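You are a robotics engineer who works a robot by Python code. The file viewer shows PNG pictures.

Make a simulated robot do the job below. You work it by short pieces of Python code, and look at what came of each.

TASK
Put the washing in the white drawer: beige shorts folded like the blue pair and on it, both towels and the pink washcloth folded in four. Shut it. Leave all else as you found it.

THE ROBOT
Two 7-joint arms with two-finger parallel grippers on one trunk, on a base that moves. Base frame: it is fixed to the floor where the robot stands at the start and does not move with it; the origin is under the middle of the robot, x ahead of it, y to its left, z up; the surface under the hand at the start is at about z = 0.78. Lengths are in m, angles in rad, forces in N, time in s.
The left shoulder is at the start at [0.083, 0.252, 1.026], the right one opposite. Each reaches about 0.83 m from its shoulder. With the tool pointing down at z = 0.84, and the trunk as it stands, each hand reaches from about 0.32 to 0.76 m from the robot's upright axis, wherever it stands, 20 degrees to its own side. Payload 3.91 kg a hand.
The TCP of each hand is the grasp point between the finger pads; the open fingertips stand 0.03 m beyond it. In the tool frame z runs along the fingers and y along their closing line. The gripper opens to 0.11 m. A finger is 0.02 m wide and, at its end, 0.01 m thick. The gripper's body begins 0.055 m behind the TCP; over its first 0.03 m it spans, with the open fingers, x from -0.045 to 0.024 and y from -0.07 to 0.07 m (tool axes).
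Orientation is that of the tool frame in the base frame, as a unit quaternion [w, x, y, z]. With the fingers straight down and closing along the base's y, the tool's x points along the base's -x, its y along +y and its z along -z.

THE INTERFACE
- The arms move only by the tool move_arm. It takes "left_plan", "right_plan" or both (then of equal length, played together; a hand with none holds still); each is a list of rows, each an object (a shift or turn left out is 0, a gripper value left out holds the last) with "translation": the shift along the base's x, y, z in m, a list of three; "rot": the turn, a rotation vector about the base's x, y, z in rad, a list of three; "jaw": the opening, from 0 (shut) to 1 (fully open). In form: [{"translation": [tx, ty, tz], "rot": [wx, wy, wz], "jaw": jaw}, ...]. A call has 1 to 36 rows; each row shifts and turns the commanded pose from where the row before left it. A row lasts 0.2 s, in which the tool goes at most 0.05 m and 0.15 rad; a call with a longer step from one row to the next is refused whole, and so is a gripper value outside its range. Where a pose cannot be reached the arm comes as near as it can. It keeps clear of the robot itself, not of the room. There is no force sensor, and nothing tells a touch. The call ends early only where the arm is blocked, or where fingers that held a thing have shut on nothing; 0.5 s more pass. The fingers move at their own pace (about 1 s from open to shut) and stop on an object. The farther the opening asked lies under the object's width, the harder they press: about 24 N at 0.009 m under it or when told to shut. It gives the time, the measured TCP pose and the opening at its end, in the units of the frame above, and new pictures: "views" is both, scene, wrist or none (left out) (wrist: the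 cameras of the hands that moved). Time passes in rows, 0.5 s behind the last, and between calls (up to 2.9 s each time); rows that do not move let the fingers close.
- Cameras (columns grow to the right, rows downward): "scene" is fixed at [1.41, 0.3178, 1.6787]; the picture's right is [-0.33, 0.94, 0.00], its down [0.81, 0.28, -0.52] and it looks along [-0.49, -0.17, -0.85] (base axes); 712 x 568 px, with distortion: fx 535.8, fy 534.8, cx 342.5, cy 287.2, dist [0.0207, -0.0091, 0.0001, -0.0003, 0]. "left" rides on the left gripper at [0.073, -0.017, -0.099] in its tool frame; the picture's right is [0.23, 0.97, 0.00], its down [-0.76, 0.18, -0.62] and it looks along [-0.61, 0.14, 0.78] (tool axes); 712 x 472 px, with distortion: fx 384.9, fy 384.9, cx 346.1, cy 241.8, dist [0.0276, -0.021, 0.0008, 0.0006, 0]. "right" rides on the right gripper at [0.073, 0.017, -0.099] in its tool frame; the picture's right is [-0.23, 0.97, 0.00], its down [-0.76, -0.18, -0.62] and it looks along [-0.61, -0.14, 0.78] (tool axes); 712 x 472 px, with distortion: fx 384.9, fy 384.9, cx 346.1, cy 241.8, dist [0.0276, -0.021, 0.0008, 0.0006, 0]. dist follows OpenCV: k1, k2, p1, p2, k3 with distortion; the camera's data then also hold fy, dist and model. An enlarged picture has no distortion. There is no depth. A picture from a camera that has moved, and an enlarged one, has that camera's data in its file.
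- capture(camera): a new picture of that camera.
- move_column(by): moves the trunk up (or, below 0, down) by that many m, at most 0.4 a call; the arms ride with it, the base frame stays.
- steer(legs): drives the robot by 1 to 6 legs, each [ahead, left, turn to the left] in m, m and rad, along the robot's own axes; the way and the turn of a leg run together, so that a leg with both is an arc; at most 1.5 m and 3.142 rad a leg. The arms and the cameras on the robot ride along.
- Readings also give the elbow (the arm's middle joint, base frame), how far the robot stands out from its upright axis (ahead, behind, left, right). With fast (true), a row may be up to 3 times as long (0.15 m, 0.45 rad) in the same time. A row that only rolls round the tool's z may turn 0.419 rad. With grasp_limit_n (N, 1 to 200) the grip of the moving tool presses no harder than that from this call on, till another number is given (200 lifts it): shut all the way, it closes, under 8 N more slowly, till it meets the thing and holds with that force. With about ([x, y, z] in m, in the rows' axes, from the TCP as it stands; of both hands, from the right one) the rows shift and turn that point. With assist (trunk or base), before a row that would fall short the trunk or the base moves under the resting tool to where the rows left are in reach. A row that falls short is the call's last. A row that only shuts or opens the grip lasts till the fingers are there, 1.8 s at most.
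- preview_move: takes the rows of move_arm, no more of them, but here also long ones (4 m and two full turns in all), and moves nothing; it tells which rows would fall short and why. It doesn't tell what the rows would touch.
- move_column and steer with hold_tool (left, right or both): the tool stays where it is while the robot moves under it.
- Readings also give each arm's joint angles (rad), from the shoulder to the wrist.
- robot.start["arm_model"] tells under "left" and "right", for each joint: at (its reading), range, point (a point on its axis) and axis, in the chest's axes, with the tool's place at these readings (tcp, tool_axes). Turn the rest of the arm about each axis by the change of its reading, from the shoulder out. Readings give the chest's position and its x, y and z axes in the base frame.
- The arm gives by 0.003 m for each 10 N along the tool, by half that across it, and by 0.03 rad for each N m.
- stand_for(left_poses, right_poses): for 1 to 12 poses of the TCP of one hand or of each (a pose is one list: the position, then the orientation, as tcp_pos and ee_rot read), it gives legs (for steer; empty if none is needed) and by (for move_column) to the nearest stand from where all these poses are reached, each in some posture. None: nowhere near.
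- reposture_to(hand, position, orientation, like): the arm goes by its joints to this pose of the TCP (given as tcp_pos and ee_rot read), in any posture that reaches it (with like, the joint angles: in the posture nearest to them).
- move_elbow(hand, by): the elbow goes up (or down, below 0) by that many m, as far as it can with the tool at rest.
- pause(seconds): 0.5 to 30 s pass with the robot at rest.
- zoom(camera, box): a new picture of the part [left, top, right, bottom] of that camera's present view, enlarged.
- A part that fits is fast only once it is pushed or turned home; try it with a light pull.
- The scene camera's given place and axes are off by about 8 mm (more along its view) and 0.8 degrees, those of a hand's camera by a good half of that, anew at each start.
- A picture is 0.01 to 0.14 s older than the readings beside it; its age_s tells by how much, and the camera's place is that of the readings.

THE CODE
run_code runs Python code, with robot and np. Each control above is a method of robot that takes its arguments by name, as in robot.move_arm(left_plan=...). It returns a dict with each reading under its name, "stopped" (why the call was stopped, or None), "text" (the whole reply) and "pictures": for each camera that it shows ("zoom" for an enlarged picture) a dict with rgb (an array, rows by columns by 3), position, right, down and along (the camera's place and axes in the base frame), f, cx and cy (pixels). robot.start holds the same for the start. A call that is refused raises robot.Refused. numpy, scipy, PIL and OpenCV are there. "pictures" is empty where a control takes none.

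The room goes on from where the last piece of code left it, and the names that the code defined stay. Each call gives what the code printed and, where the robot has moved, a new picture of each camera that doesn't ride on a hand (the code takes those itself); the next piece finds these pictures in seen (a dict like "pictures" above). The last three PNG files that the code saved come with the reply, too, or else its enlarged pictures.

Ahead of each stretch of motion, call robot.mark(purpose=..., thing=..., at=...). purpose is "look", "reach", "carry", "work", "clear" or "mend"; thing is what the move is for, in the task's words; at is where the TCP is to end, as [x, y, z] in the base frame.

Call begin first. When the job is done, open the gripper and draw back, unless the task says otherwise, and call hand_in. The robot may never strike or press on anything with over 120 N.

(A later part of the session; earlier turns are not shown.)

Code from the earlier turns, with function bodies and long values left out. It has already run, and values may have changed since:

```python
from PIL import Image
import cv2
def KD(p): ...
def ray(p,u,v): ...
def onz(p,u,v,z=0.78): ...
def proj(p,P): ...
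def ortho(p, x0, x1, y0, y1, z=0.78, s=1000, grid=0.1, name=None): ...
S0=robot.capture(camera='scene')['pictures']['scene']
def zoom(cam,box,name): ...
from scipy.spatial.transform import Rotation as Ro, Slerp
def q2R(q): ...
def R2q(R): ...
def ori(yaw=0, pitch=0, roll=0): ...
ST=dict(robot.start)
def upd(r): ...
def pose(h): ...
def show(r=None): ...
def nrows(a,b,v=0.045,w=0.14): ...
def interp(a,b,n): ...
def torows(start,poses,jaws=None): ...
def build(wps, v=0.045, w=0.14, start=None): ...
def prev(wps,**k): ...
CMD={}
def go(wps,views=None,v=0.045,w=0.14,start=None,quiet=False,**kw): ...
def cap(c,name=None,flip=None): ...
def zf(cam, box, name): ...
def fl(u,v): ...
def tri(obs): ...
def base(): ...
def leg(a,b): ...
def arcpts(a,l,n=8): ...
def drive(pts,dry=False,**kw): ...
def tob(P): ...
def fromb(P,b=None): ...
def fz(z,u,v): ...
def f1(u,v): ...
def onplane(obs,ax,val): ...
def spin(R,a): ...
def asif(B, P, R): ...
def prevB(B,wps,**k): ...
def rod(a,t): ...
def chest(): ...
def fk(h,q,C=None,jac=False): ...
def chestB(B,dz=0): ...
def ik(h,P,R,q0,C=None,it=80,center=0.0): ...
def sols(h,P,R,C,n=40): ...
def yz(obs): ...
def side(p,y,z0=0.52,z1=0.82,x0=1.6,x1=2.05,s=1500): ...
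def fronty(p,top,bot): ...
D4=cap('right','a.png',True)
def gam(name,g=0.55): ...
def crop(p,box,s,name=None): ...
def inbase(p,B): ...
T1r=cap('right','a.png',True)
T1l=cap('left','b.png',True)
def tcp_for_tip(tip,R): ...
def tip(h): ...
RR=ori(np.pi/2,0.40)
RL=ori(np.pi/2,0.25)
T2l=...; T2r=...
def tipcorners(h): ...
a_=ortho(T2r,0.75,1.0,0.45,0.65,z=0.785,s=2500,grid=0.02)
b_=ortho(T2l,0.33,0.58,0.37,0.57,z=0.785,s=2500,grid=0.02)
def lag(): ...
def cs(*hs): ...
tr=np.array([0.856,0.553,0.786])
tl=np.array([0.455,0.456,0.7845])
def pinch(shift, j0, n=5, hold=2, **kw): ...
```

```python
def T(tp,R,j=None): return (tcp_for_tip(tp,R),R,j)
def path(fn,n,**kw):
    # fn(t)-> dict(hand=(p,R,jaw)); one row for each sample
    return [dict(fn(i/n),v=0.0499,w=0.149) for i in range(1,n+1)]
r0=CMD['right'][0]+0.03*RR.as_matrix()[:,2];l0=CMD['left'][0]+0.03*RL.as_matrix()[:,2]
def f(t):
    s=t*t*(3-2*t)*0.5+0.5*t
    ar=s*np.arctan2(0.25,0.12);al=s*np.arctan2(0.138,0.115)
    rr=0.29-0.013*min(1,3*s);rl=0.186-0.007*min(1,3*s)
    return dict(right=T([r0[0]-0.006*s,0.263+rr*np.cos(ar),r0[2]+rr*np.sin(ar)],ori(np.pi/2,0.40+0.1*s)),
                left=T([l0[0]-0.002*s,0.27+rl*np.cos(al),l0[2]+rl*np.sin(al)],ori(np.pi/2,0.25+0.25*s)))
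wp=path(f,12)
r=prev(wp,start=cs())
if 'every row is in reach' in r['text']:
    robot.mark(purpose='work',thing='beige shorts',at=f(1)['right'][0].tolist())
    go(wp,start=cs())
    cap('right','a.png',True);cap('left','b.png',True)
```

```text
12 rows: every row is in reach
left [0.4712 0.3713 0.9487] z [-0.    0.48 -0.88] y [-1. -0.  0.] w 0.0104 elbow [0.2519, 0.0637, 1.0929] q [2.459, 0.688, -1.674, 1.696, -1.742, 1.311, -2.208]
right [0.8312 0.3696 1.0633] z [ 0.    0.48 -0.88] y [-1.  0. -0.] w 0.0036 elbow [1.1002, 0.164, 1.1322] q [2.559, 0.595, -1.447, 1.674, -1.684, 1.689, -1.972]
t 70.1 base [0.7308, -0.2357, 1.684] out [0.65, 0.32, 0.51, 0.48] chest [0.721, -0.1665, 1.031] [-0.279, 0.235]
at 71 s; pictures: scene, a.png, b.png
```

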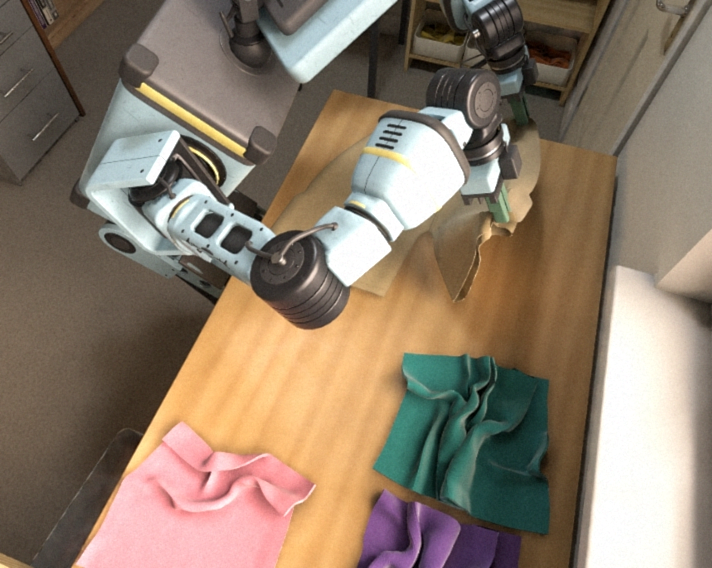

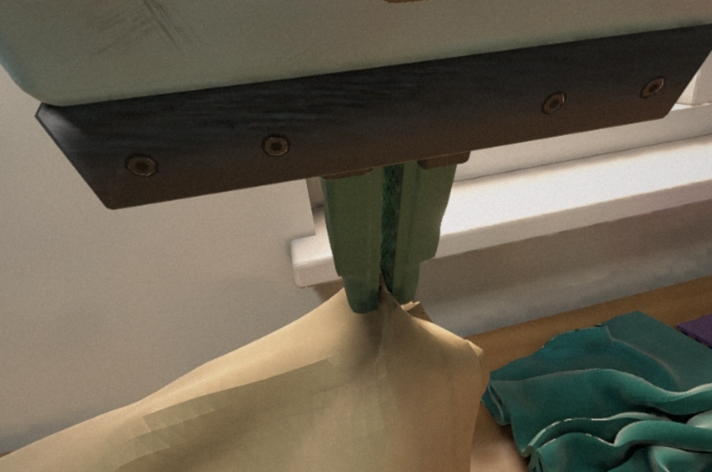

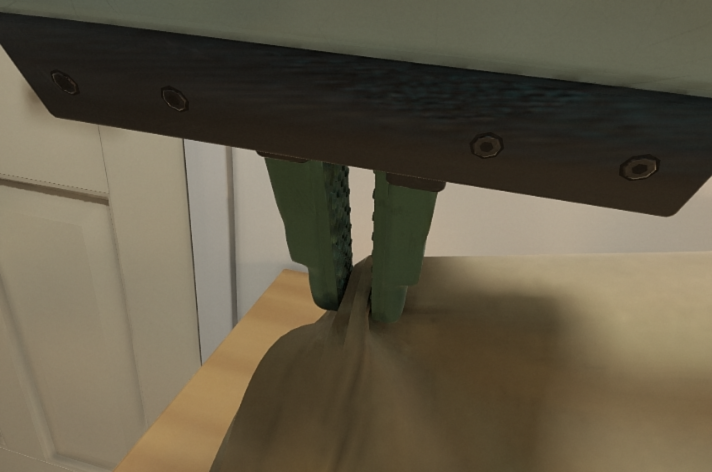

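```python
b=base()
robot.mark(purpose='work',thing='beige shorts',at=[0.828,0.15,1.063])
r=drive([[b[0]-0.003,b[1]-0.215,b[2]]])
b=base()
r=drive([[b[0]-0.03,b[1]-0.11,1.60]],hold_tool='both')
cap('right','a.png',True);cap('left','b.png',True);
```

```text
left [0.4632 0.1602 0.9489] z [-0.    0.48 -0.88] y [-1.   -0.01  0.  ] w 0.0104 elbow [0.246, -0.1477, 1.093] q [2.457, 0.688, -1.674, 1.696, -1.742, 1.311, -2.21]
right [0.8238 0.1614 1.0641] z [-0.    0.48 -0.88] y [-1. -0. -0.] w 0.0036 elbow [1.094, -0.041, 1.1321] q [2.559, 0.595, -1.447, 1.674, -1.684, 1.689, -1.974]
t 73.3 base [0.7262, -0.4358, 1.695] out [0.65, 0.32, 0.51, 0.48] chest [0.7177, -0.3754, 1.031] [-0.28, 0.235]
left [0.4644 0.1625 0.9484] z [-0.    0.48 -0.88] y [-1.   -0.01  0.  ] w 0.0104 elbow [0.291, -0.1819, 1.0841] q [2.402, 0.532, -1.66, 1.258, -1.728, 1.278, -2.396]
right [0.8243 0.164  1.0631] z [ 0.    0.47 -0.88] y [-1. -0. -0.] w 0.0036 elbow [1.01, -0.1501, 1.127] q [2.501, 0.307, -1.466, 1.031, -1.747, 1.541, -2.402]
t 76.6 base [0.6962, -0.5472, 1.596] out [0.74, 0.32, 0.47, 0.4] chest [0.6946, -0.4828, 1.0309] [-0.28, 0.235]
at 77 s; pictures: scene, a.png, b.png
```

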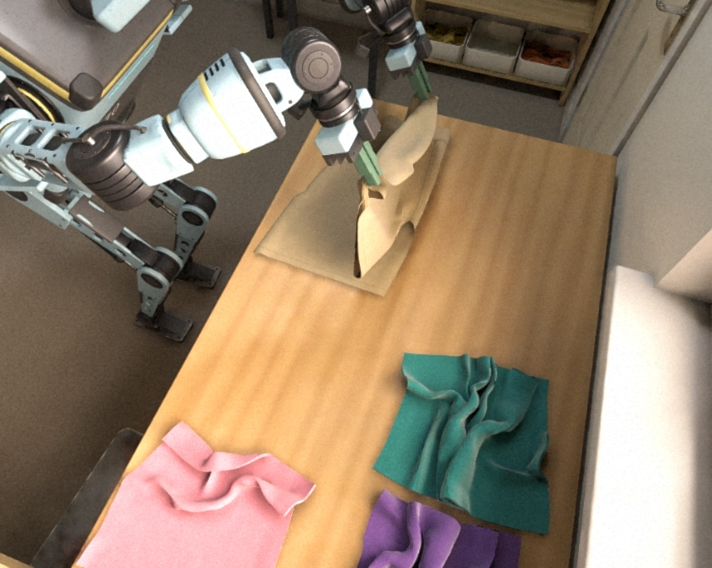

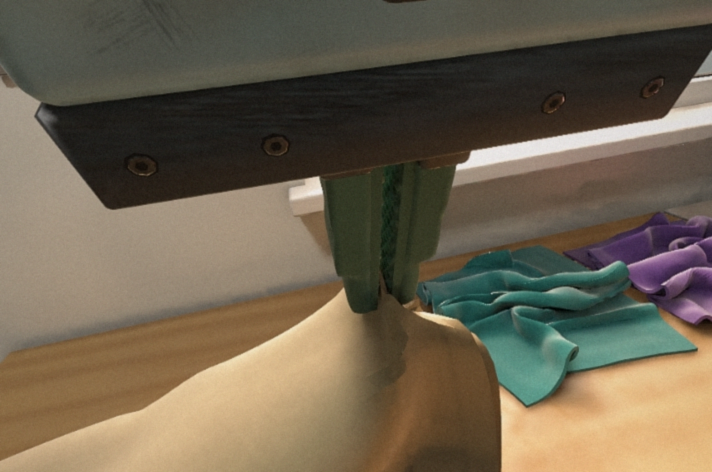

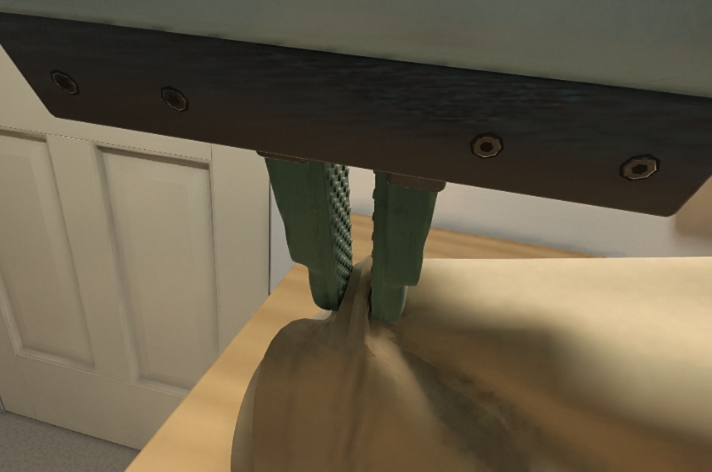

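```python
S=seen['scene']
Z=zoom('scene',[240,80,500,310],'z1.png')
def mark_tips(S,Z,name):
    im=Z['rgb'].copy()
    for h in('left','right'):
        for uv in proj(Z,tipcorners(h)): cv2.circle(im,(int(uv[0]),int(uv[1])),3,(255,0,0),1)
    Image.fromarray(im).save(name)
mark_tips(S,Z,'z1.png')
for z in (0.79,0.8,0.82): print(onz(S,358,277,z))
print('lower inner',onz(S,384,296,0.79),'outer',onz(S,255,252,0.79),onz(S0,255,252,0.79))
print(tip('right'),tip('left'))
```

```text
[0.86607671 0.15872389 0.79      ]
[0.87219715 0.16051387 0.8       ]
[0.88443803 0.16409385 0.82      ]
lower inner [0.89063905 0.21969052 0.79      ] outer [ 0.87829476 -0.05691126  0.79      ] [ 0.87829476 -0.05691126  0.79      ]
[0.8243308  0.17819934 1.03667316] [0.46425476 0.17688867 0.92207615]
at 77 s; pictures: z1.png
```

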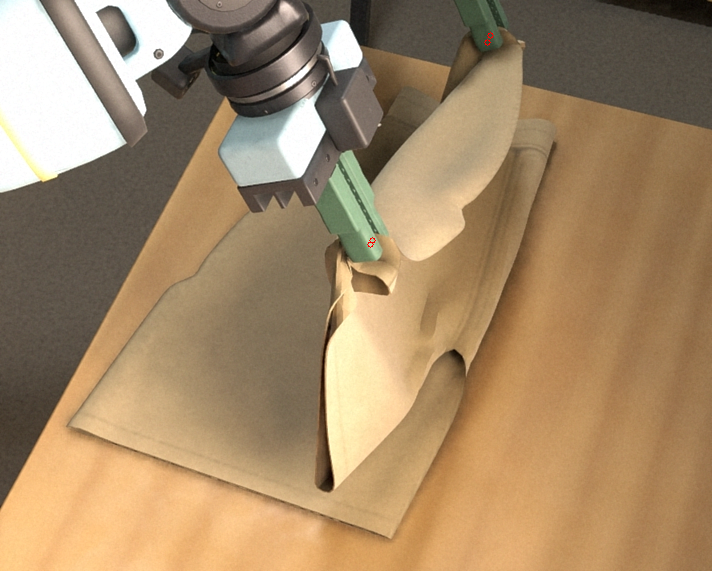

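```python
wp=[dict(right=T([0.825,0.205,1.052],ori(np.pi/2,0.62)),left=T([0.466,0.195,0.938],ori(np.pi/2,0.6)),v=0.02),
    dict(right=T([0.826,0.245,1.050],ori(np.pi/2,0.75)),left=T([0.466,0.215,0.942],ori(np.pi/2,0.7)),v=0.02)]
r=prev(wp)
if 'every row is in reach' in r['text']:
    robot.mark(purpose='work',thing='beige shorts',at=wp[-1]['right'][0].tolist())
    go(wp)
    Z=zoom('scene',[240,80,500,310],'z1.png');mark_tips(S,Z,'z1.png')
```

```text
4 rows: every row is in reach
left [0.4666 0.1948 0.965 ] z [ 0.    0.64 -0.77] y [-1. -0. -0.] w 0.0104 elbow [0.2929, -0.1811, 1.0821] q [2.393, 0.527, -1.662, 1.25, -1.873, 1.122, -2.351]
right [0.8262 0.2242 1.072 ] z [-0.    0.68 -0.73] y [-1. -0.  0.] w 0.0036 elbow [0.9969, -0.1452, 1.1182] q [2.473, 0.269, -1.497, 0.932, -1.913, 1.283, -2.423]
t 78.5 base [0.6962, -0.5474, 1.596] out [0.8, 0.32, 0.47, 0.38] chest [0.6947, -0.4833, 1.0309] [-0.28, 0.235]
at 79 s; pictures: scene, z1.png
```

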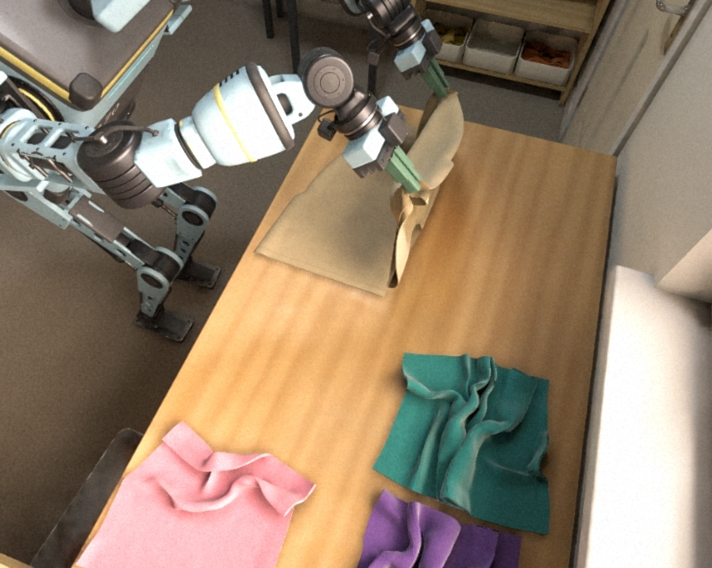

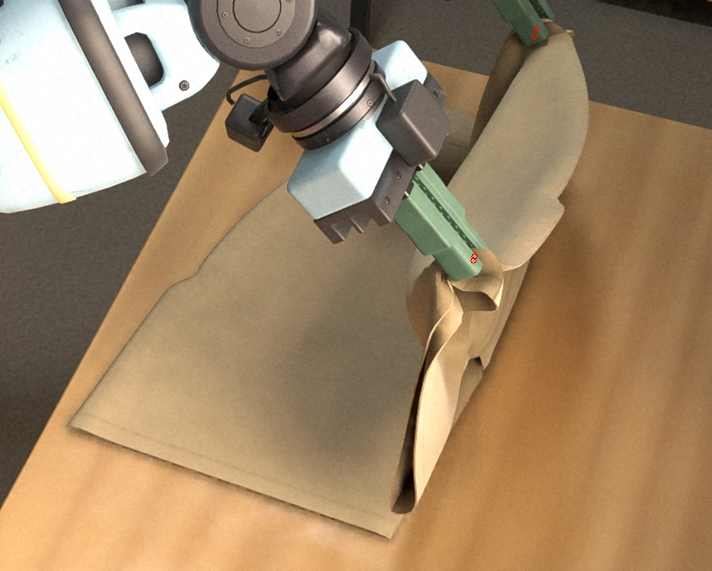

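```python
def spline(pts,n):
    from scipy.interpolate import PchipInterpolator
    pts=np.array(pts,float);return PchipInterpolator(np.linspace(0,1,len(pts)),pts)
sr=spline([[0.826,0.245,1.050,0.75],[0.826,0.21,1.015,0.78],[0.825,0.135,0.985,0.84],[0.824,0.06,0.935,0.9],[0.823,0.0,0.87,0.96],[0.822,-0.03,0.808,1.0]],0)
sl=spline([[0.466,0.215,0.942,0.7],[0.466,0.20,0.928,0.72],[0.465,0.165,0.908,0.76],[0.464,0.13,0.88,0.8],[0.463,0.103,0.845,0.83],[0.462,0.088,0.808,0.85]],0)
def f(t):
    a_,b_=sr(t),sl(t);return dict(right=T(a_[:3],ori(np.pi/2,a_[3])),left=T(b_[:3],ori(np.pi/2,b_[3])))
wp=path(f,16)
r=prev(wp,start=cs())
if 'every row is in reach' in r['text']:
    robot.mark(purpose='work',thing='beige shorts',at=wp[-1]['right'][0].tolist())
    go(wp,start=cs())
    Z=zoom('scene',[220,80,480,310],'z1.png');mark_tips(S,Z,'z1.png')
    cap('right','a.png',True);cap('left','b.png',True)
```

```text
16 rows: every row is in reach
left [0.4623 0.0647 0.8277] z [ 0.    0.75 -0.66] y [-1.  0. -0.] w 0.0104 elbow [0.2048, -0.238, 1.0171] q [2.192, 0.85, -1.799, 1.983, -2.51, 1.093, -1.724]
right [ 0.8223 -0.0556  0.8252] z [-0.    0.84 -0.54] y [-1. -0. -0.] w 0.0036 elbow [1.1221, -0.1781, 0.9931] q [2.11, 0.667, -1.864, 2.398, -2.826, 1.651, -1.299]
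t 83.3 base [0.6962, -0.5473, 1.596] out [0.65, 0.32, 0.55, 0.51] chest [0.6946, -0.4833, 1.0312] [-0.28, 0.235]
at 84 s; pictures: scene, z1.png, a.png, b.png
```

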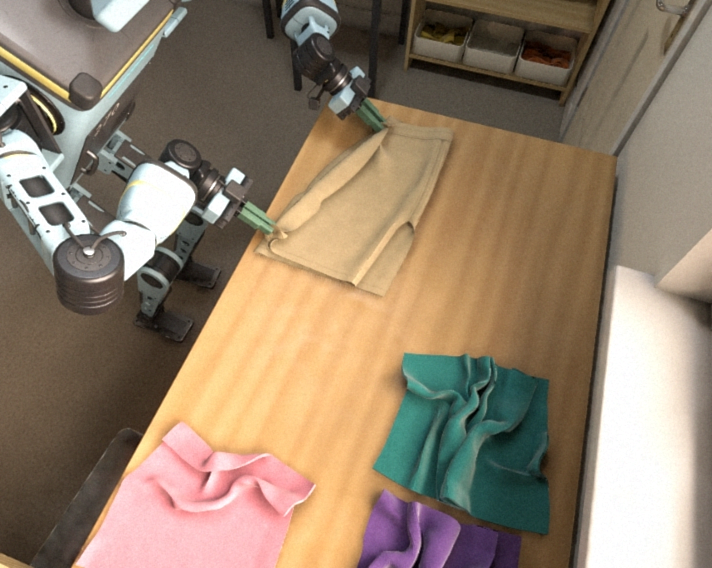

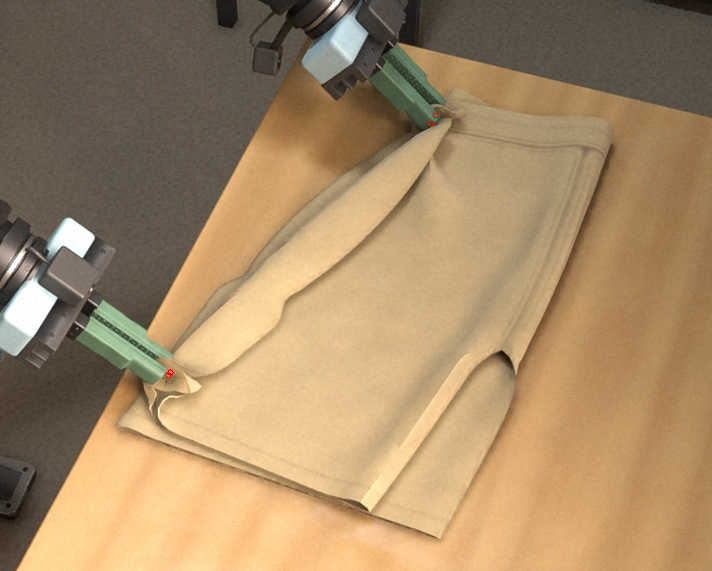

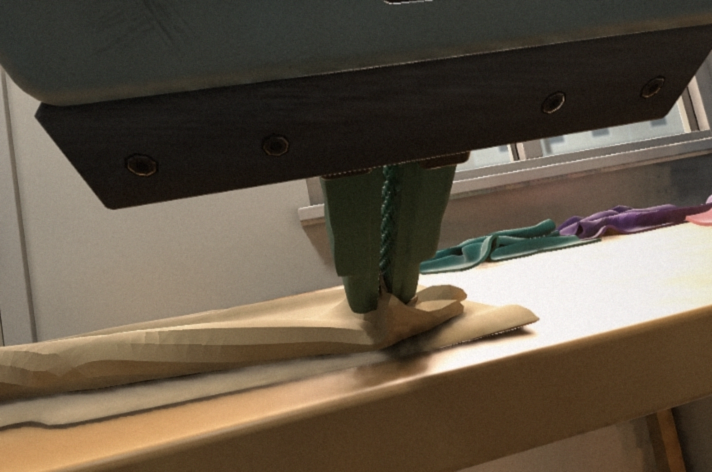

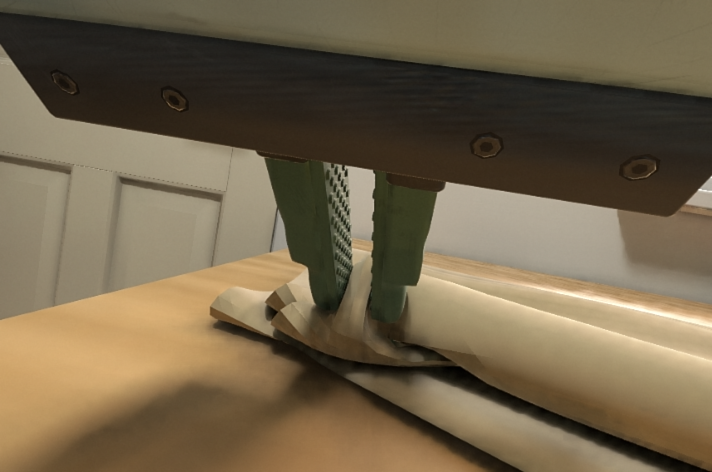

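```python
Z=robot.zoom(camera='scene',box=[220,80,480,310])['pictures']['zoom']
a_=ortho(Z,0.35,0.95,-0.12,0.34,z=0.795,s=1400,grid=0.05);b_=ortho(S0,0.35,0.95,-0.12,0.34,z=0.795,s=1400,grid=0.05)
Image.fromarray(np.hstack([a_,b_])).save('o.png')
```

```text
at 84 s; pictures: o.png
```

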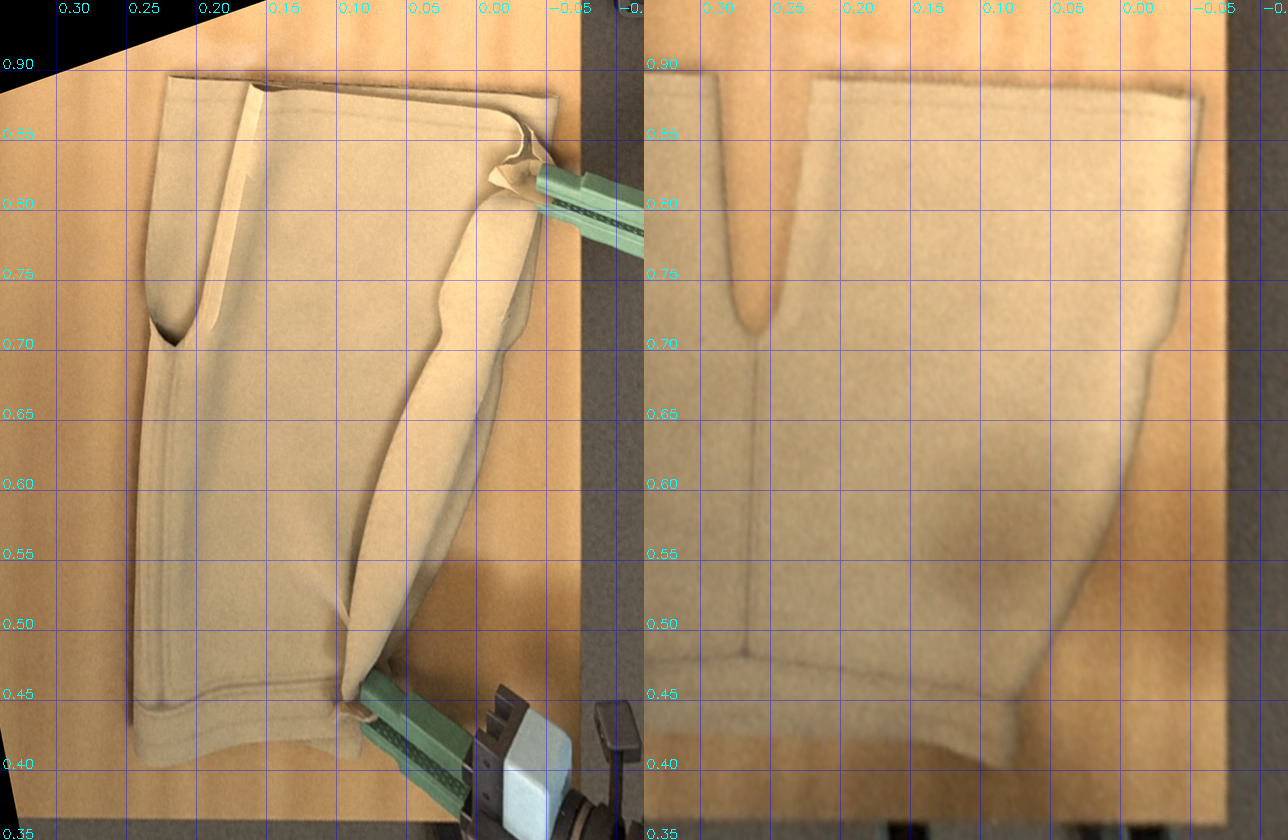

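```python
sr1=spline([[0.822,-0.03,0.808,1.0],[0.823,0.015,0.885,0.95],[0.824,0.085,0.965,0.88],[0.825,0.17,1.03,0.82],[0.826,0.25,1.052,0.78]],0)
sl1=spline([[0.462,0.088,0.808,0.85],[0.463,0.112,0.85,0.83],[0.464,0.15,0.893,0.8],[0.465,0.20,0.93,0.77],[0.466,0.25,0.945,0.75]],0)
sr2=spline([[0.826,0.25,1.052,0.78],[0.826,0.225,1.01,0.80],[0.825,0.16,0.965,0.84],[0.824,0.095,0.915,0.88],[0.823,0.048,0.862,0.9],[0.822,0.018,0.812,0.9]],0)
sl2=spline([[0.466,0.25,0.945,0.75],[0.466,0.235,0.92,0.76],[0.465,0.20,0.895,0.78],[0.464,0.168,0.868,0.8],[0.463,0.143,0.84,0.83],[0.462,0.126,0.812,0.85]],0)
def mk(sr,sl):
    def f(t):
        a_,b_=sr(t),sl(t);return dict(right=T(a_[:3],ori(np.pi/2,a_[3])),left=T(b_[:3],ori(np.pi/2,b_[3])))
    return f
wp=path(mk(sr1,sl1),12);wp+=[dict(wp[-1],n=2)]+path(mk(sr2,sl2),15)
r=prev(wp,start=cs())
if 'every row is in reach' in r['text']:
    robot.mark(purpose='mend',thing='beige shorts',at=wp[-1]['right'][0].tolist())
    go(wp,start=cs())
    Z=zoom('scene',[220,80,480,310],'z1.png')
    ortho(Z,0.35,0.95,-0.12,0.34,z=0.795,s=1400,grid=0.05,name='o.png')
```

```text
29 rows: every row is in reach
left [0.4619 0.1031 0.8326] z [-0.    0.75 -0.66] y [-1.  0.  0.] w 0.0104 elbow [0.2221, -0.2221, 1.0213] q [2.206, 0.784, -1.794, 1.826, -2.442, 1.026, -1.799]
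right [ 0.8219 -0.0058  0.8316] z [-0.    0.78 -0.62] y [-1. -0.  0.] w 0.0036 elbow [1.1249, -0.179, 1.0059] q [2.147, 0.679, -1.784, 2.227, -2.637, 1.48, -1.426]
t 90.3 base [0.6962, -0.5473, 1.596] out [0.69, 0.32, 0.54, 0.51] chest [0.6946, -0.4833, 1.0314] [-0.28, 0.235]
at 90 s; pictures: scene, z1.png, o.png
```

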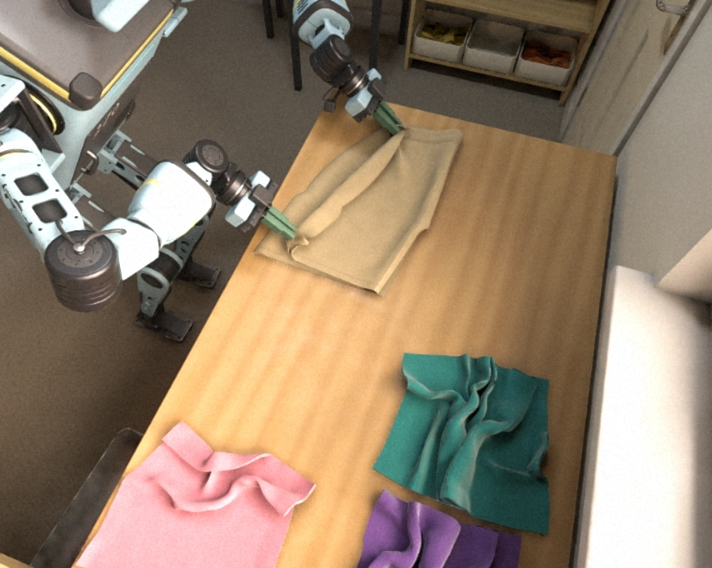

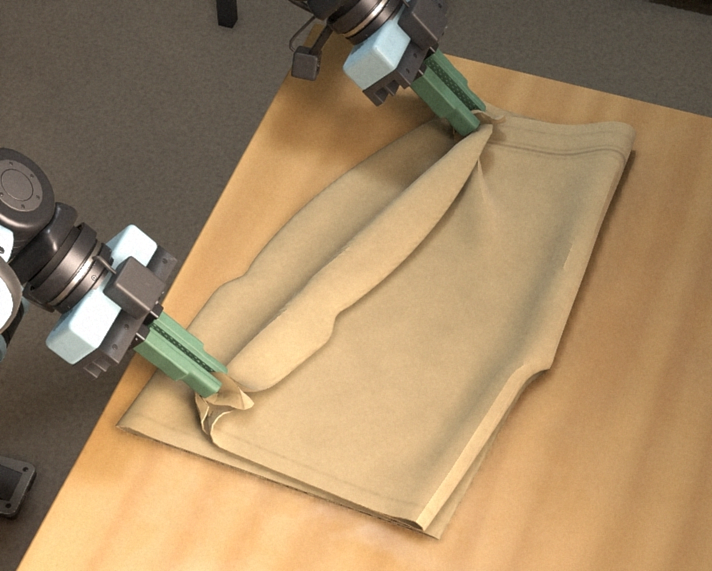

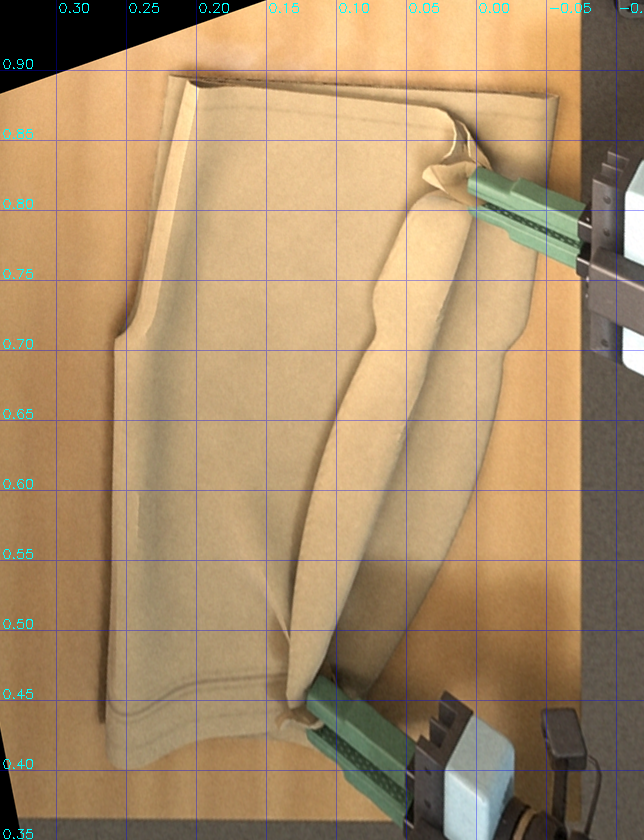

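```python
R_r=ori(np.pi/2,0.9);R_l=ori(np.pi/2,0.85)
robot.mark(purpose='clear',thing='beige shorts',at=[0.84,-0.07,0.88])
wp=[dict(right=T([0.828,0.012,0.818],R_r,0.35),left=T([0.456,0.120,0.818],R_l,0.35),n=3),
    dict(right=T([0.835,-0.035,0.825],R_r),left=T([0.45,0.075,0.825],R_l),v=0.025),
    dict(right=T([0.83,-0.05,0.87],ori(np.pi/2,0.7)),left=T([0.45,0.04,0.88],ori(np.pi/2,0.65)))]
go(wp,start=cs())
Z=zoom('scene',[220,80,480,310],'z1.png')
ortho(Z,0.35,0.95,-0.12,0.34,z=0.795,s=1400,grid=0.05,name='o.png');
cap('right','a.png',True);
```

```text
left [0.4505 0.0209 0.9038] z [-0.    0.61 -0.8 ] y [-1. -0. -0.] w 0.0384 elbow [0.1899, -0.2591, 1.0671] q [2.414, 0.918, -1.744, 2.063, -2.042, 1.251, -1.92]
right [ 0.8296 -0.0698  0.8935] z [-0.    0.64 -0.77] y [-1. -0. -0.] w 0.0384 elbow [1.138, -0.1889, 1.0501] q [2.297, 0.73, -1.621, 2.386, -2.183, 1.604, -1.463]
t 92.4 base [0.6962, -0.5473, 1.596] out [0.6, 0.32, 0.57, 0.52] chest [0.6946, -0.4831, 1.0306] [-0.28, 0.235]
at 92 s; pictures: scene, z1.png, o.png, a.png
```

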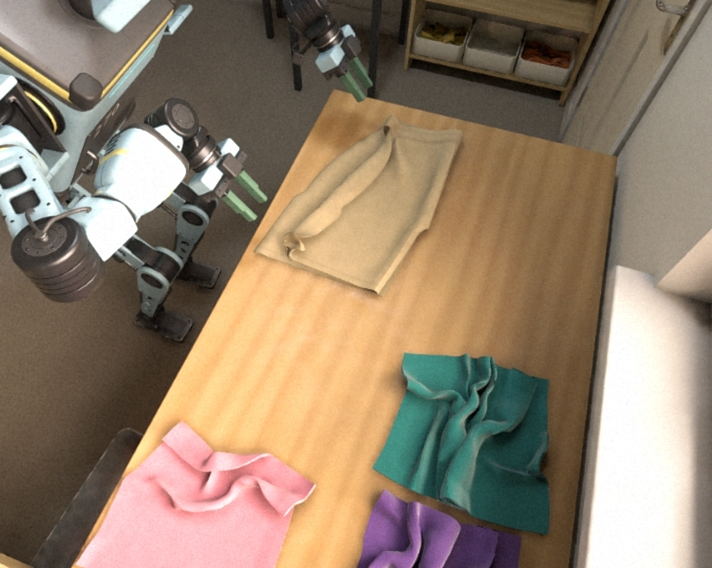

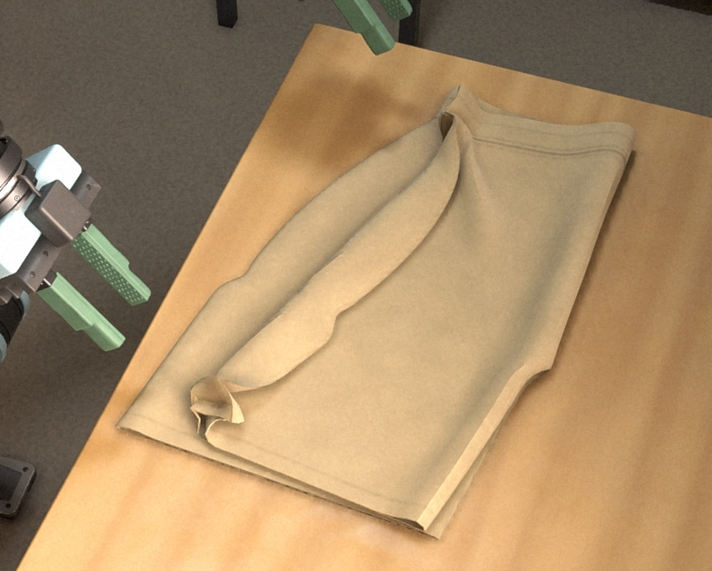

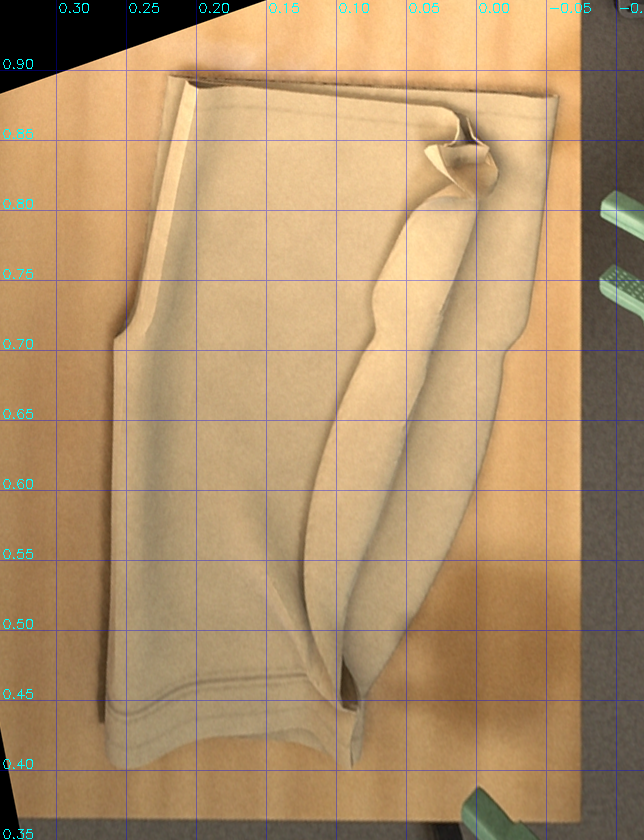

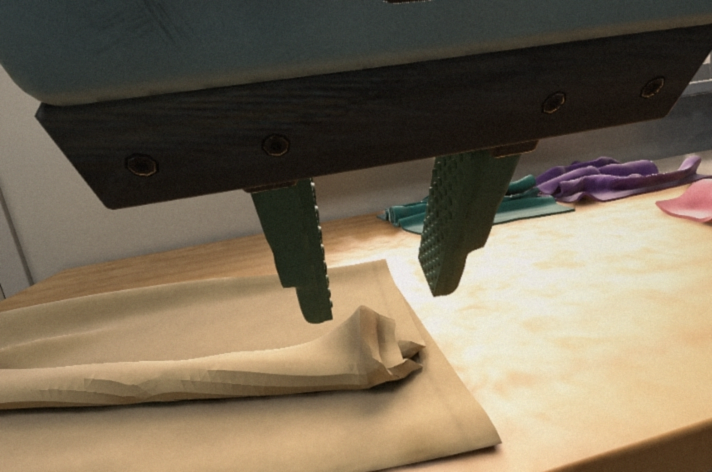

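```python
U1=cap('right');U1l=cap('left','b.png',True)
zf('right',[290,280,470,420],'z2.png')
Zs=zoom('scene',[270,215,330,270],'z1.png')
print(tri([(U1,*fl(361,306)),(Z,217,378)]),tri([(U1,*fl(500,442)),(Z,117,429)]),tri([(U1,*fl(386,260)),(Z,428,528)]))
```

```text
(array([0.83435652, 0.01473501, 0.83359786]), [0.0013, 0.0013]) (array([ 0.87855819, -0.05702522,  0.78972748]), [0.0029, 0.0029]) (array([0.88942516, 0.20976729, 0.79718831]), [0.0016, 0.0016])
at 92 s; pictures: b.png, z2.png, z1.png
```

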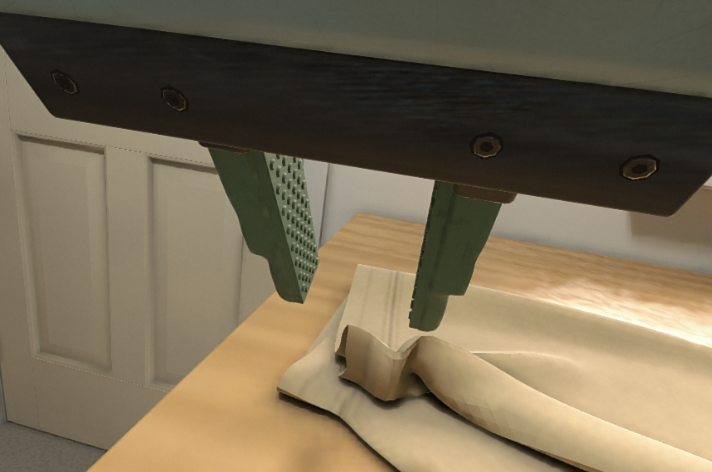

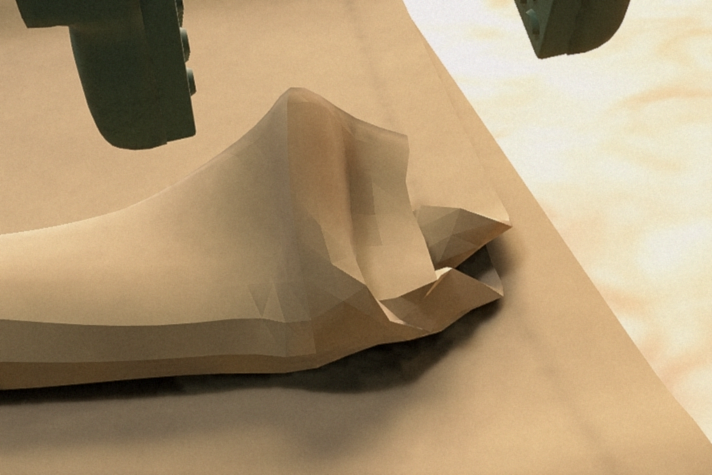

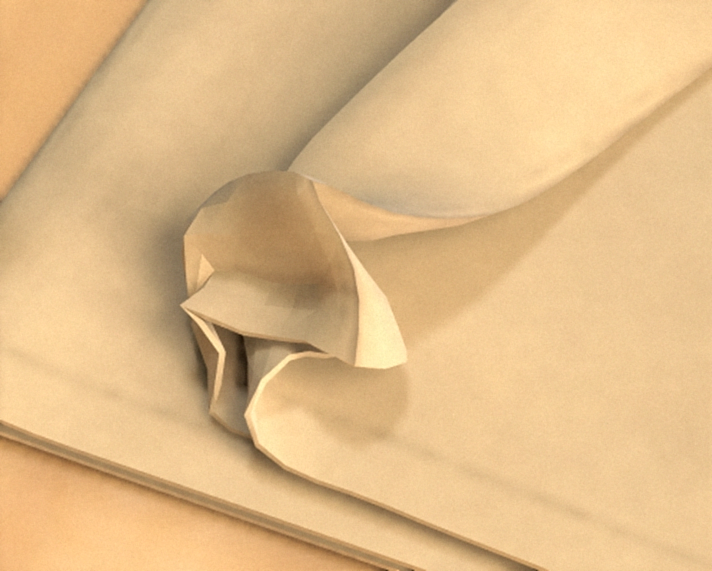

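```python
V=ori(np.pi/2,0.0);Vr=ori(np.pi/2-0.25,0);Vl=ori(np.pi/2-0.2,0)
wp=[dict(right=T([0.81,0.085,0.865],Vr,0.7),left=T([0.585,0.14,0.865],Vl,0.7)),
    dict(right=T([0.81,0.105,0.797],Vr),left=T([0.585,0.16,0.797],Vl),v=0.03)]
wp2=[dict(right=T([0.805,-0.065,0.797],Vr),left=T([0.575,-0.01,0.797],Vl),v=0.018),
     dict(right=T([0.80,-0.085,0.86],Vr),left=T([0.56,-0.03,0.86],Vl))]
r=prev(wp+wp2,start=cs())
if 'every row is in reach' in r['text']:
    robot.mark(purpose='mend',thing='beige shorts',at=wp2[0]['right'][0].tolist())
    go(wp,start=cs());print(lag())
    cap('right','a.png',True);cap('left','b.png',True)
```

```text
21 rows: left hand would fall short: row 9 (row 9: joint 7 at its end (1 is at the shoulder); short by 0.018 m and 0.0 rad; another posture of the arm reaches the last pose; with assist the robot looks for a place from which the rows are in reach)
at 92 s; pictures: scene
```

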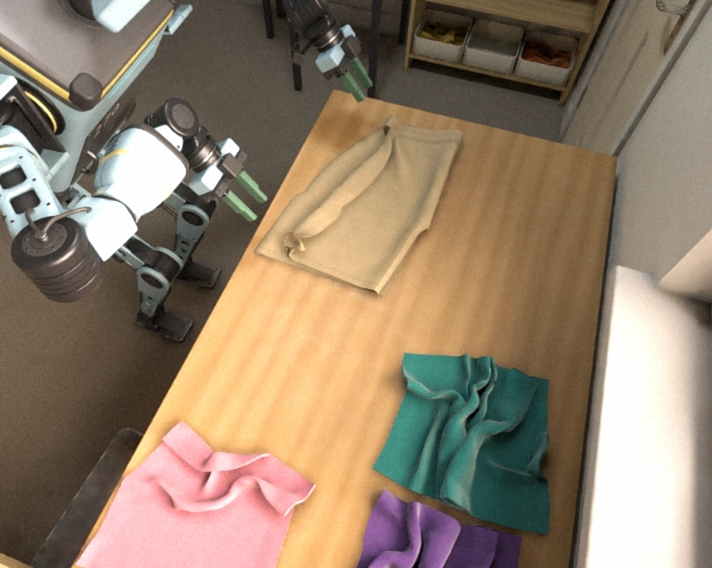

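```python
for yw in(-0.4,-0.2,0,0.2):
    q,e,_=ik('left',tcp_for_tip([0.585,0.16,0.797],ori(np.pi/2+yw,0.12)),ori(np.pi/2+yw,0.12),ST['left_joint angles']);print(yw,q.round(2),round(e,4))
Vl=ori(np.pi/2-0.05,0.14)
wp=[dict(right=T([0.81,0.085,0.865],Vr,0.7),left=T([0.58,0.135,0.865],Vl,0.7)),
    dict(right=T([0.81,0.105,0.797],Vr),left=T([0.58,0.158,0.798],Vl),v=0.03)]
wp2=[dict(right=T([0.805,-0.065,0.797],Vr),left=T([0.575,-0.01,0.797],ori(np.pi/2-0.15,0)),v=0.018),
     dict(right=T([0.80,-0.085,0.86],Vr),left=T([0.56,-0.03,0.86],ori(np.pi/2-0.15,0)))]
r=prev(wp+wp2,start=cs())
if 'every row is in reach' in r['text']:
    robot.mark(purpose='mend',thing='beige shorts',at=wp2[0]['right'][0].tolist())
    go(wp,start=cs());print(lag())
    cap('right','a.png',True);cap('left','b.png',True)
```

```text
-0.4 [ 2.22  0.08 -1.73  0.69 -1.44  1.39 -2.97] 0.0001
-0.2 [ 2.22  0.08 -1.72  0.69 -1.47  1.4  -2.76] 0.0001
0 [ 2.22  0.07 -1.71  0.68 -1.5   1.41 -2.55] 0.0001
0.2 [ 2.21  0.05 -1.7   0.66 -1.53  1.43 -2.35] 0.0001
21 rows: every row is in reach
left [0.5801 0.1535 0.8278] z [ 0.01  0.14 -0.99] y [-1.    0.05 -0.  ] w 0.0774 elbow [0.4239, -0.14, 1.027] q [2.21, 0.119, -1.676, 0.77, -1.55, 1.407, -2.557]
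right [0.8095 0.1046 0.8272] z [ 0. -0. -1.] y [-0.97  0.24 -0.  ] w 0.0776 elbow [1.007, -0.1319, 1.0131] q [2.155, 0.3, -1.536, 1.068, -1.602, 1.588, -2.101]
t 94.7 base [0.6962, -0.5473, 1.596] out [0.74, 0.32, 0.34, 0.39] chest [0.6945, -0.4833, 1.0307] [-0.28, 0.235]
{'right': [-0.5, -0.4, 0.2], 'left': [0.3, -0.3, 0.1]}
at 95 s; pictures: scene, a.png, b.png
```

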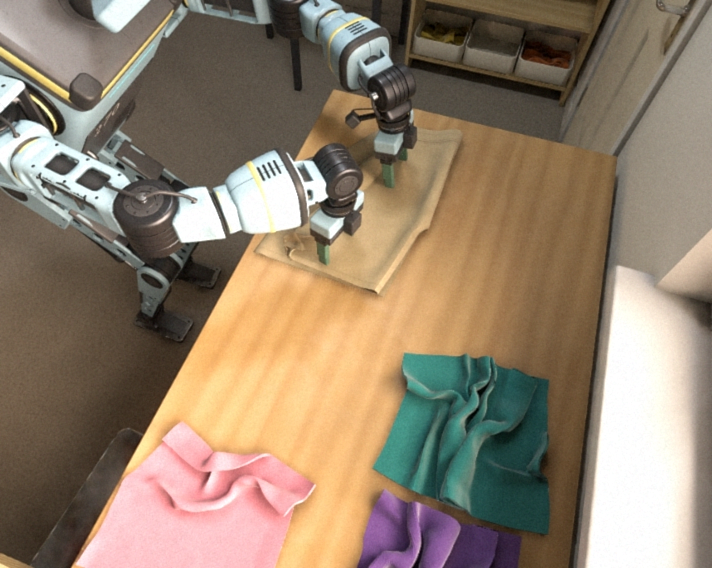

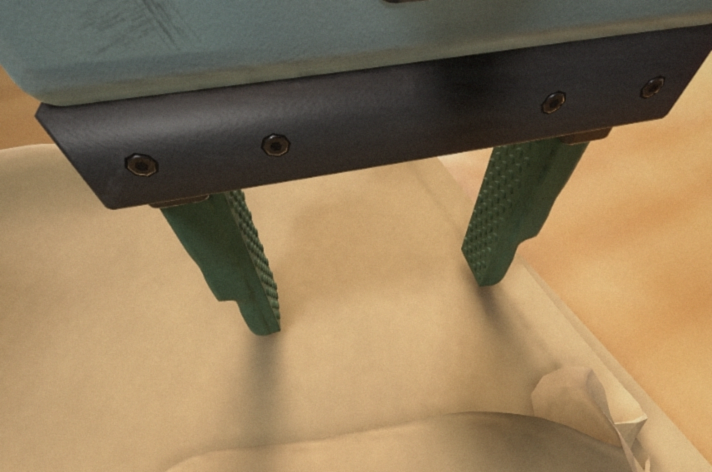

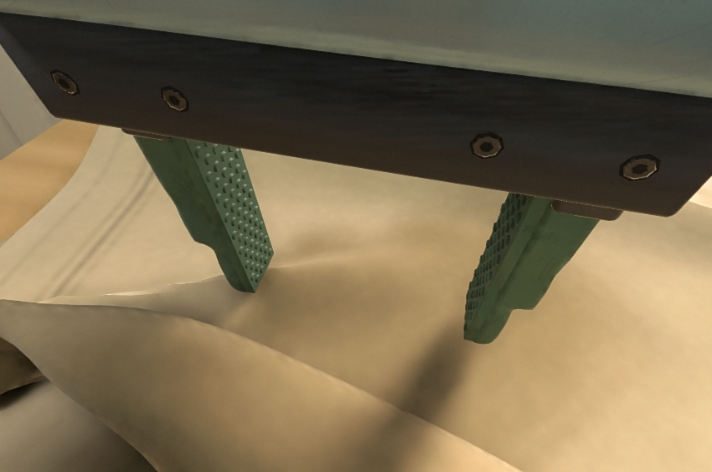

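```python
Vl2=ori(np.pi/2-0.15,0)
wp2=[dict(right=T([0.805,0.075,0.7945],Vr),left=T([0.579,0.13,0.7955],ori(np.pi/2-0.08,0.08)),v=0.016),
     dict(right=T([0.803,-0.06,0.797],Vr),left=T([0.575,-0.005,0.797],Vl2),v=0.018),
     dict(right=T([0.80,-0.085,0.86],Vr),left=T([0.56,-0.03,0.86],Vl2))]
go(wp2,start=cs())
Z=zoom('scene',[220,80,480,310],'z1.png')
cap('right','a.png',True);cap('left','b.png',True);
```

```text
left [ 0.5597 -0.0307  0.8905] z [-0.  0. -1.] y [-0.99  0.15  0.  ] w 0.0774 elbow [0.29, -0.1811, 1.0761] q [2.367, 0.536, -1.646, 1.73, -1.408, 1.569, -2.128]
right [ 0.8012 -0.0851  0.8898] z [-0. -0. -1.] y [-0.97  0.25  0.  ] w 0.0774 elbow [1.097, -0.1641, 1.044] q [2.239, 0.585, -1.468, 1.96, -1.466, 1.677, -1.484]
t 97.6 base [0.6962, -0.5473, 1.596] out [0.57, 0.32, 0.46, 0.48] chest [0.6946, -0.4836, 1.0325] [-0.28, 0.235]
at 98 s; pictures: scene, z1.png, a.png, b.png
```

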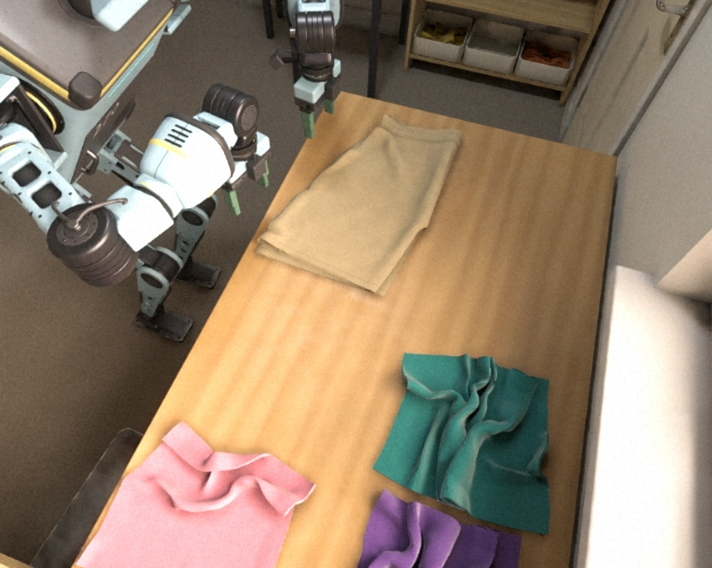

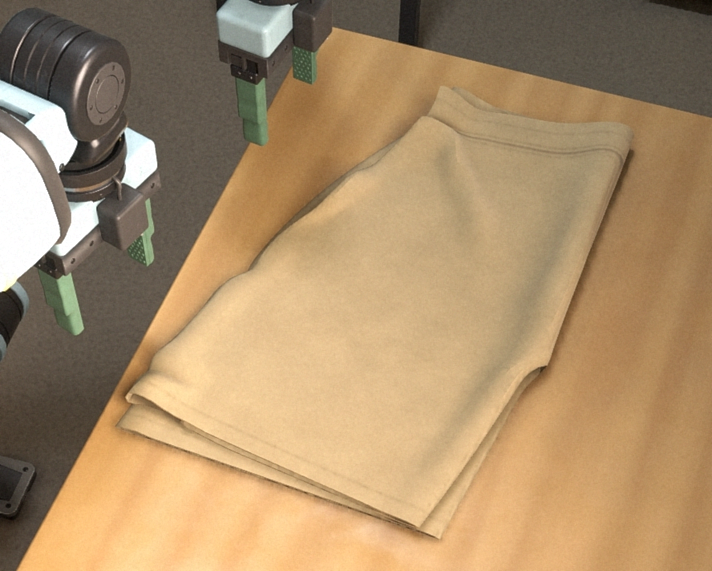

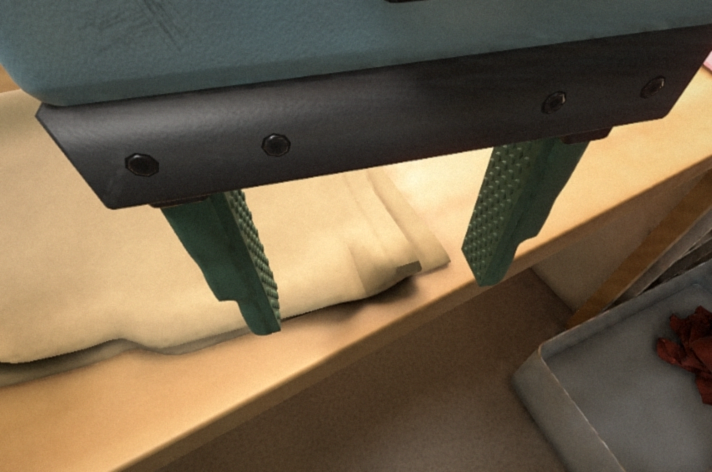

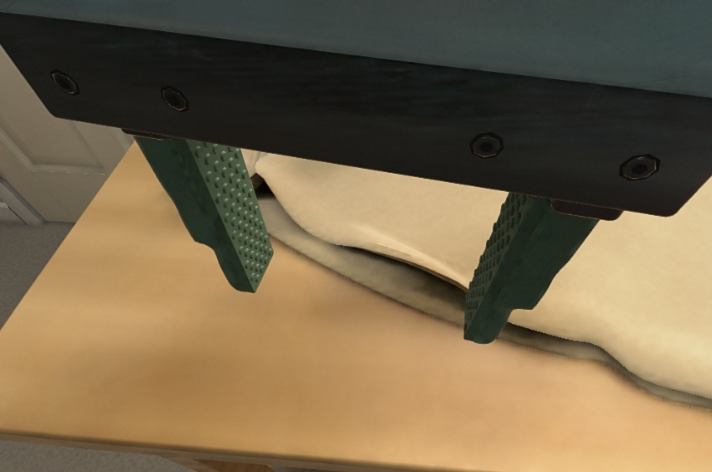

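```python
ortho(Z,0.35,0.95,-0.12,0.34,z=0.795,s=1400,grid=0.05,name='o.png')
def orw(yaw,lean=(0,0)):
    # tool down with this yaw, then fingers leaned toward world +x, +y by these angles
    return Ro.from_rotvec([lean[1],-lean[0],0])*ori(yaw,0)
def chk(B,seq,q0,dz=0):
    q=dict(q0)
    for name,d in seq:
        s=name+': '
        for h,(tp,R_) in d.items():
            qq,e,pts=ik(h,tcp_for_tip(tp,R_),R_,q[h],chestB(B,dz),center=0.05);q[h]=qq
            s+=f"{h[0]} {qq.round(2)} e={e:.3f} el={pts[3].round(2)} | "
        print(s)
    return q
q0={'left':[2.37,0.54,-1.65,1.73,-1.4,1.57,0.3],'right':[2.24,0.585,-1.47,1.96,-1.47,1.68,0.5]}
Y=3*np.pi/2
q=chk([0.85,-0.42,2.3],[('pick',dict(left=([0.665,0.02,0.785],orw(Y,(0,0.1))),right=([0.665,0.215,0.785],orw(Y)))),
 ('lift',dict(left=([0.665,0.02,1.04],orw(Y,(0,0.1))),right=([0.665,0.215,1.04],orw(Y))))],q0)
Y=np.pi/2
for B,dz in (([1.36,-0.76,0.55],0),([1.36,-0.76,0.55],-0.08),([1.33,-0.75,0.65],-0.08)):
  print(B,dz)
  chk(B,[('over',dict(left=([1.75,-0.2,1.03],orw(Y,(0.4,0.2))),right=([1.75,-0.395,1.03],orw(Y,(0.4,0.2))))),
  ('far',dict(left=([1.98,-0.13,0.85],orw(Y,(0.6,0.25))),right=([1.98,-0.325,0.85],orw(Y,(0.6,0.3))))),
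  ('end',dict(left=([1.75,-0.13,0.62],orw(Y,(0.55,0.2))),right=([1.75,-0.325,0.62],orw(Y,(0.55,0.25)))))],q,dz)
ortho(D4,1.5,2.2,-0.6,0.1,z=0.78,s=1000,grid=0.05,name='o2.png');
```

```text
pick: l [ 2.24 -0.18 -1.69  1.39 -1.56  1.38  0.84] e=0.000 el=[ 0.46 -0.23  1.04] | r [ 2.14  0.76 -1.56  1.46 -1.59  1.55  1.43] e=0.000 el=[0.96 0.14 1.01] | 
lift: l [ 2.64 -0.24 -1.39  1.08 -1.25  1.75  0.66] e=0.000 el=[ 0.5  -0.25  1.17] | r [ 2.59  0.61 -1.53  1.15 -1.36  1.96  1.32] e=0.000 el=[0.93 0.12 1.14] | 
[1.36, -0.76, 0.55] 0
over: l [ 2.49  0.8  -1.4   1.56 -1.63  1.62 -1.36] e=0.000 el=[ 1.39 -0.19  1.1 ] | r [ 2.94 -0.37 -2.15  0.79 -0.78  1.45  2.97] e=0.074 el=[ 1.68 -0.69  1.22] | 
far: l [ 2.17  0.03 -1.43  0.12 -1.66  0.93 -2.04] e=0.004 el=[ 1.58 -0.33  1.02] | r [ 2.42 -0.37 -2.54  0.53 -1.03  0.9   2.97] e=0.016 el=[ 1.74 -0.66  1.07] | 
end: l [ 1.76  0.25 -1.24  0.06 -1.45  0.83 -2.56] e=0.110 el=[ 1.53 -0.3   0.9 ] | r [ 2.15 -0.37 -2.54  0.8  -1.01  0.6   2.97] e=0.155 el=[ 1.75 -0.66  0.99] | 
[1.36, -0.76, 0.55] -0.08
over: l [ 2.61  0.7  -1.35  1.36 -1.59  1.75 -1.45] e=0.000 el=[ 1.41 -0.21  1.06] | r [ 2.94 -0.37 -1.84  0.6  -1.06  1.69  2.97] e=0.051 el=[ 1.67 -0.69  1.14] | 
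far: l [ 2.28  0.15 -1.49  0.36 -1.66  1.06 -1.89] e=0.012 el=[ 1.59 -0.36  0.98] | r [ 2.59 -0.37 -2.54  0.59 -0.95  0.96  2.97] e=0.002 el=[ 1.74 -0.67  1.04] | 
end: l [ 1.96  0.96 -1.68  1.58 -2.04  0.78 -1.3 ] e=0.000 el=[ 1.34 -0.18  0.89] | r [ 2.46 -0.37 -2.54  1.03 -0.83  0.63  2.97] e=0.151 el=[ 1.74 -0.66  1.  ] | 
[1.33, -0.75, 0.65] -0.08
over: l [ 2.61  0.44 -1.39  1.13 -1.59  1.68 -1.52] e=0.000 el=[ 1.4  -0.24  1.08] | r [ 2.94 -0.25 -1.95  0.65 -1.03  1.7   2.97] e=0.062 el=[ 1.67 -0.67  1.15] | 
far: l [ 2.25 -0.14 -1.47  0.06 -1.62  1.02 -2.02] e=0.067 el=[ 1.52 -0.32  0.97] | r [ 2.63 -0.18 -2.54  0.73 -1.    0.93  2.97] e=0.012 el=[ 1.74 -0.66  1.06] | 
end: l [ 1.94  0.08 -1.36  0.06 -1.52  0.95 -2.37] e=0.099 el=[ 1.5  -0.3   0.87] | r [ 2.31 -0.37 -2.54  0.74 -0.92  0.86  2.97] e=0.134 el=[ 1.71 -0.61  0.96] |
at 98 s; pictures: o.png, o2.png
```

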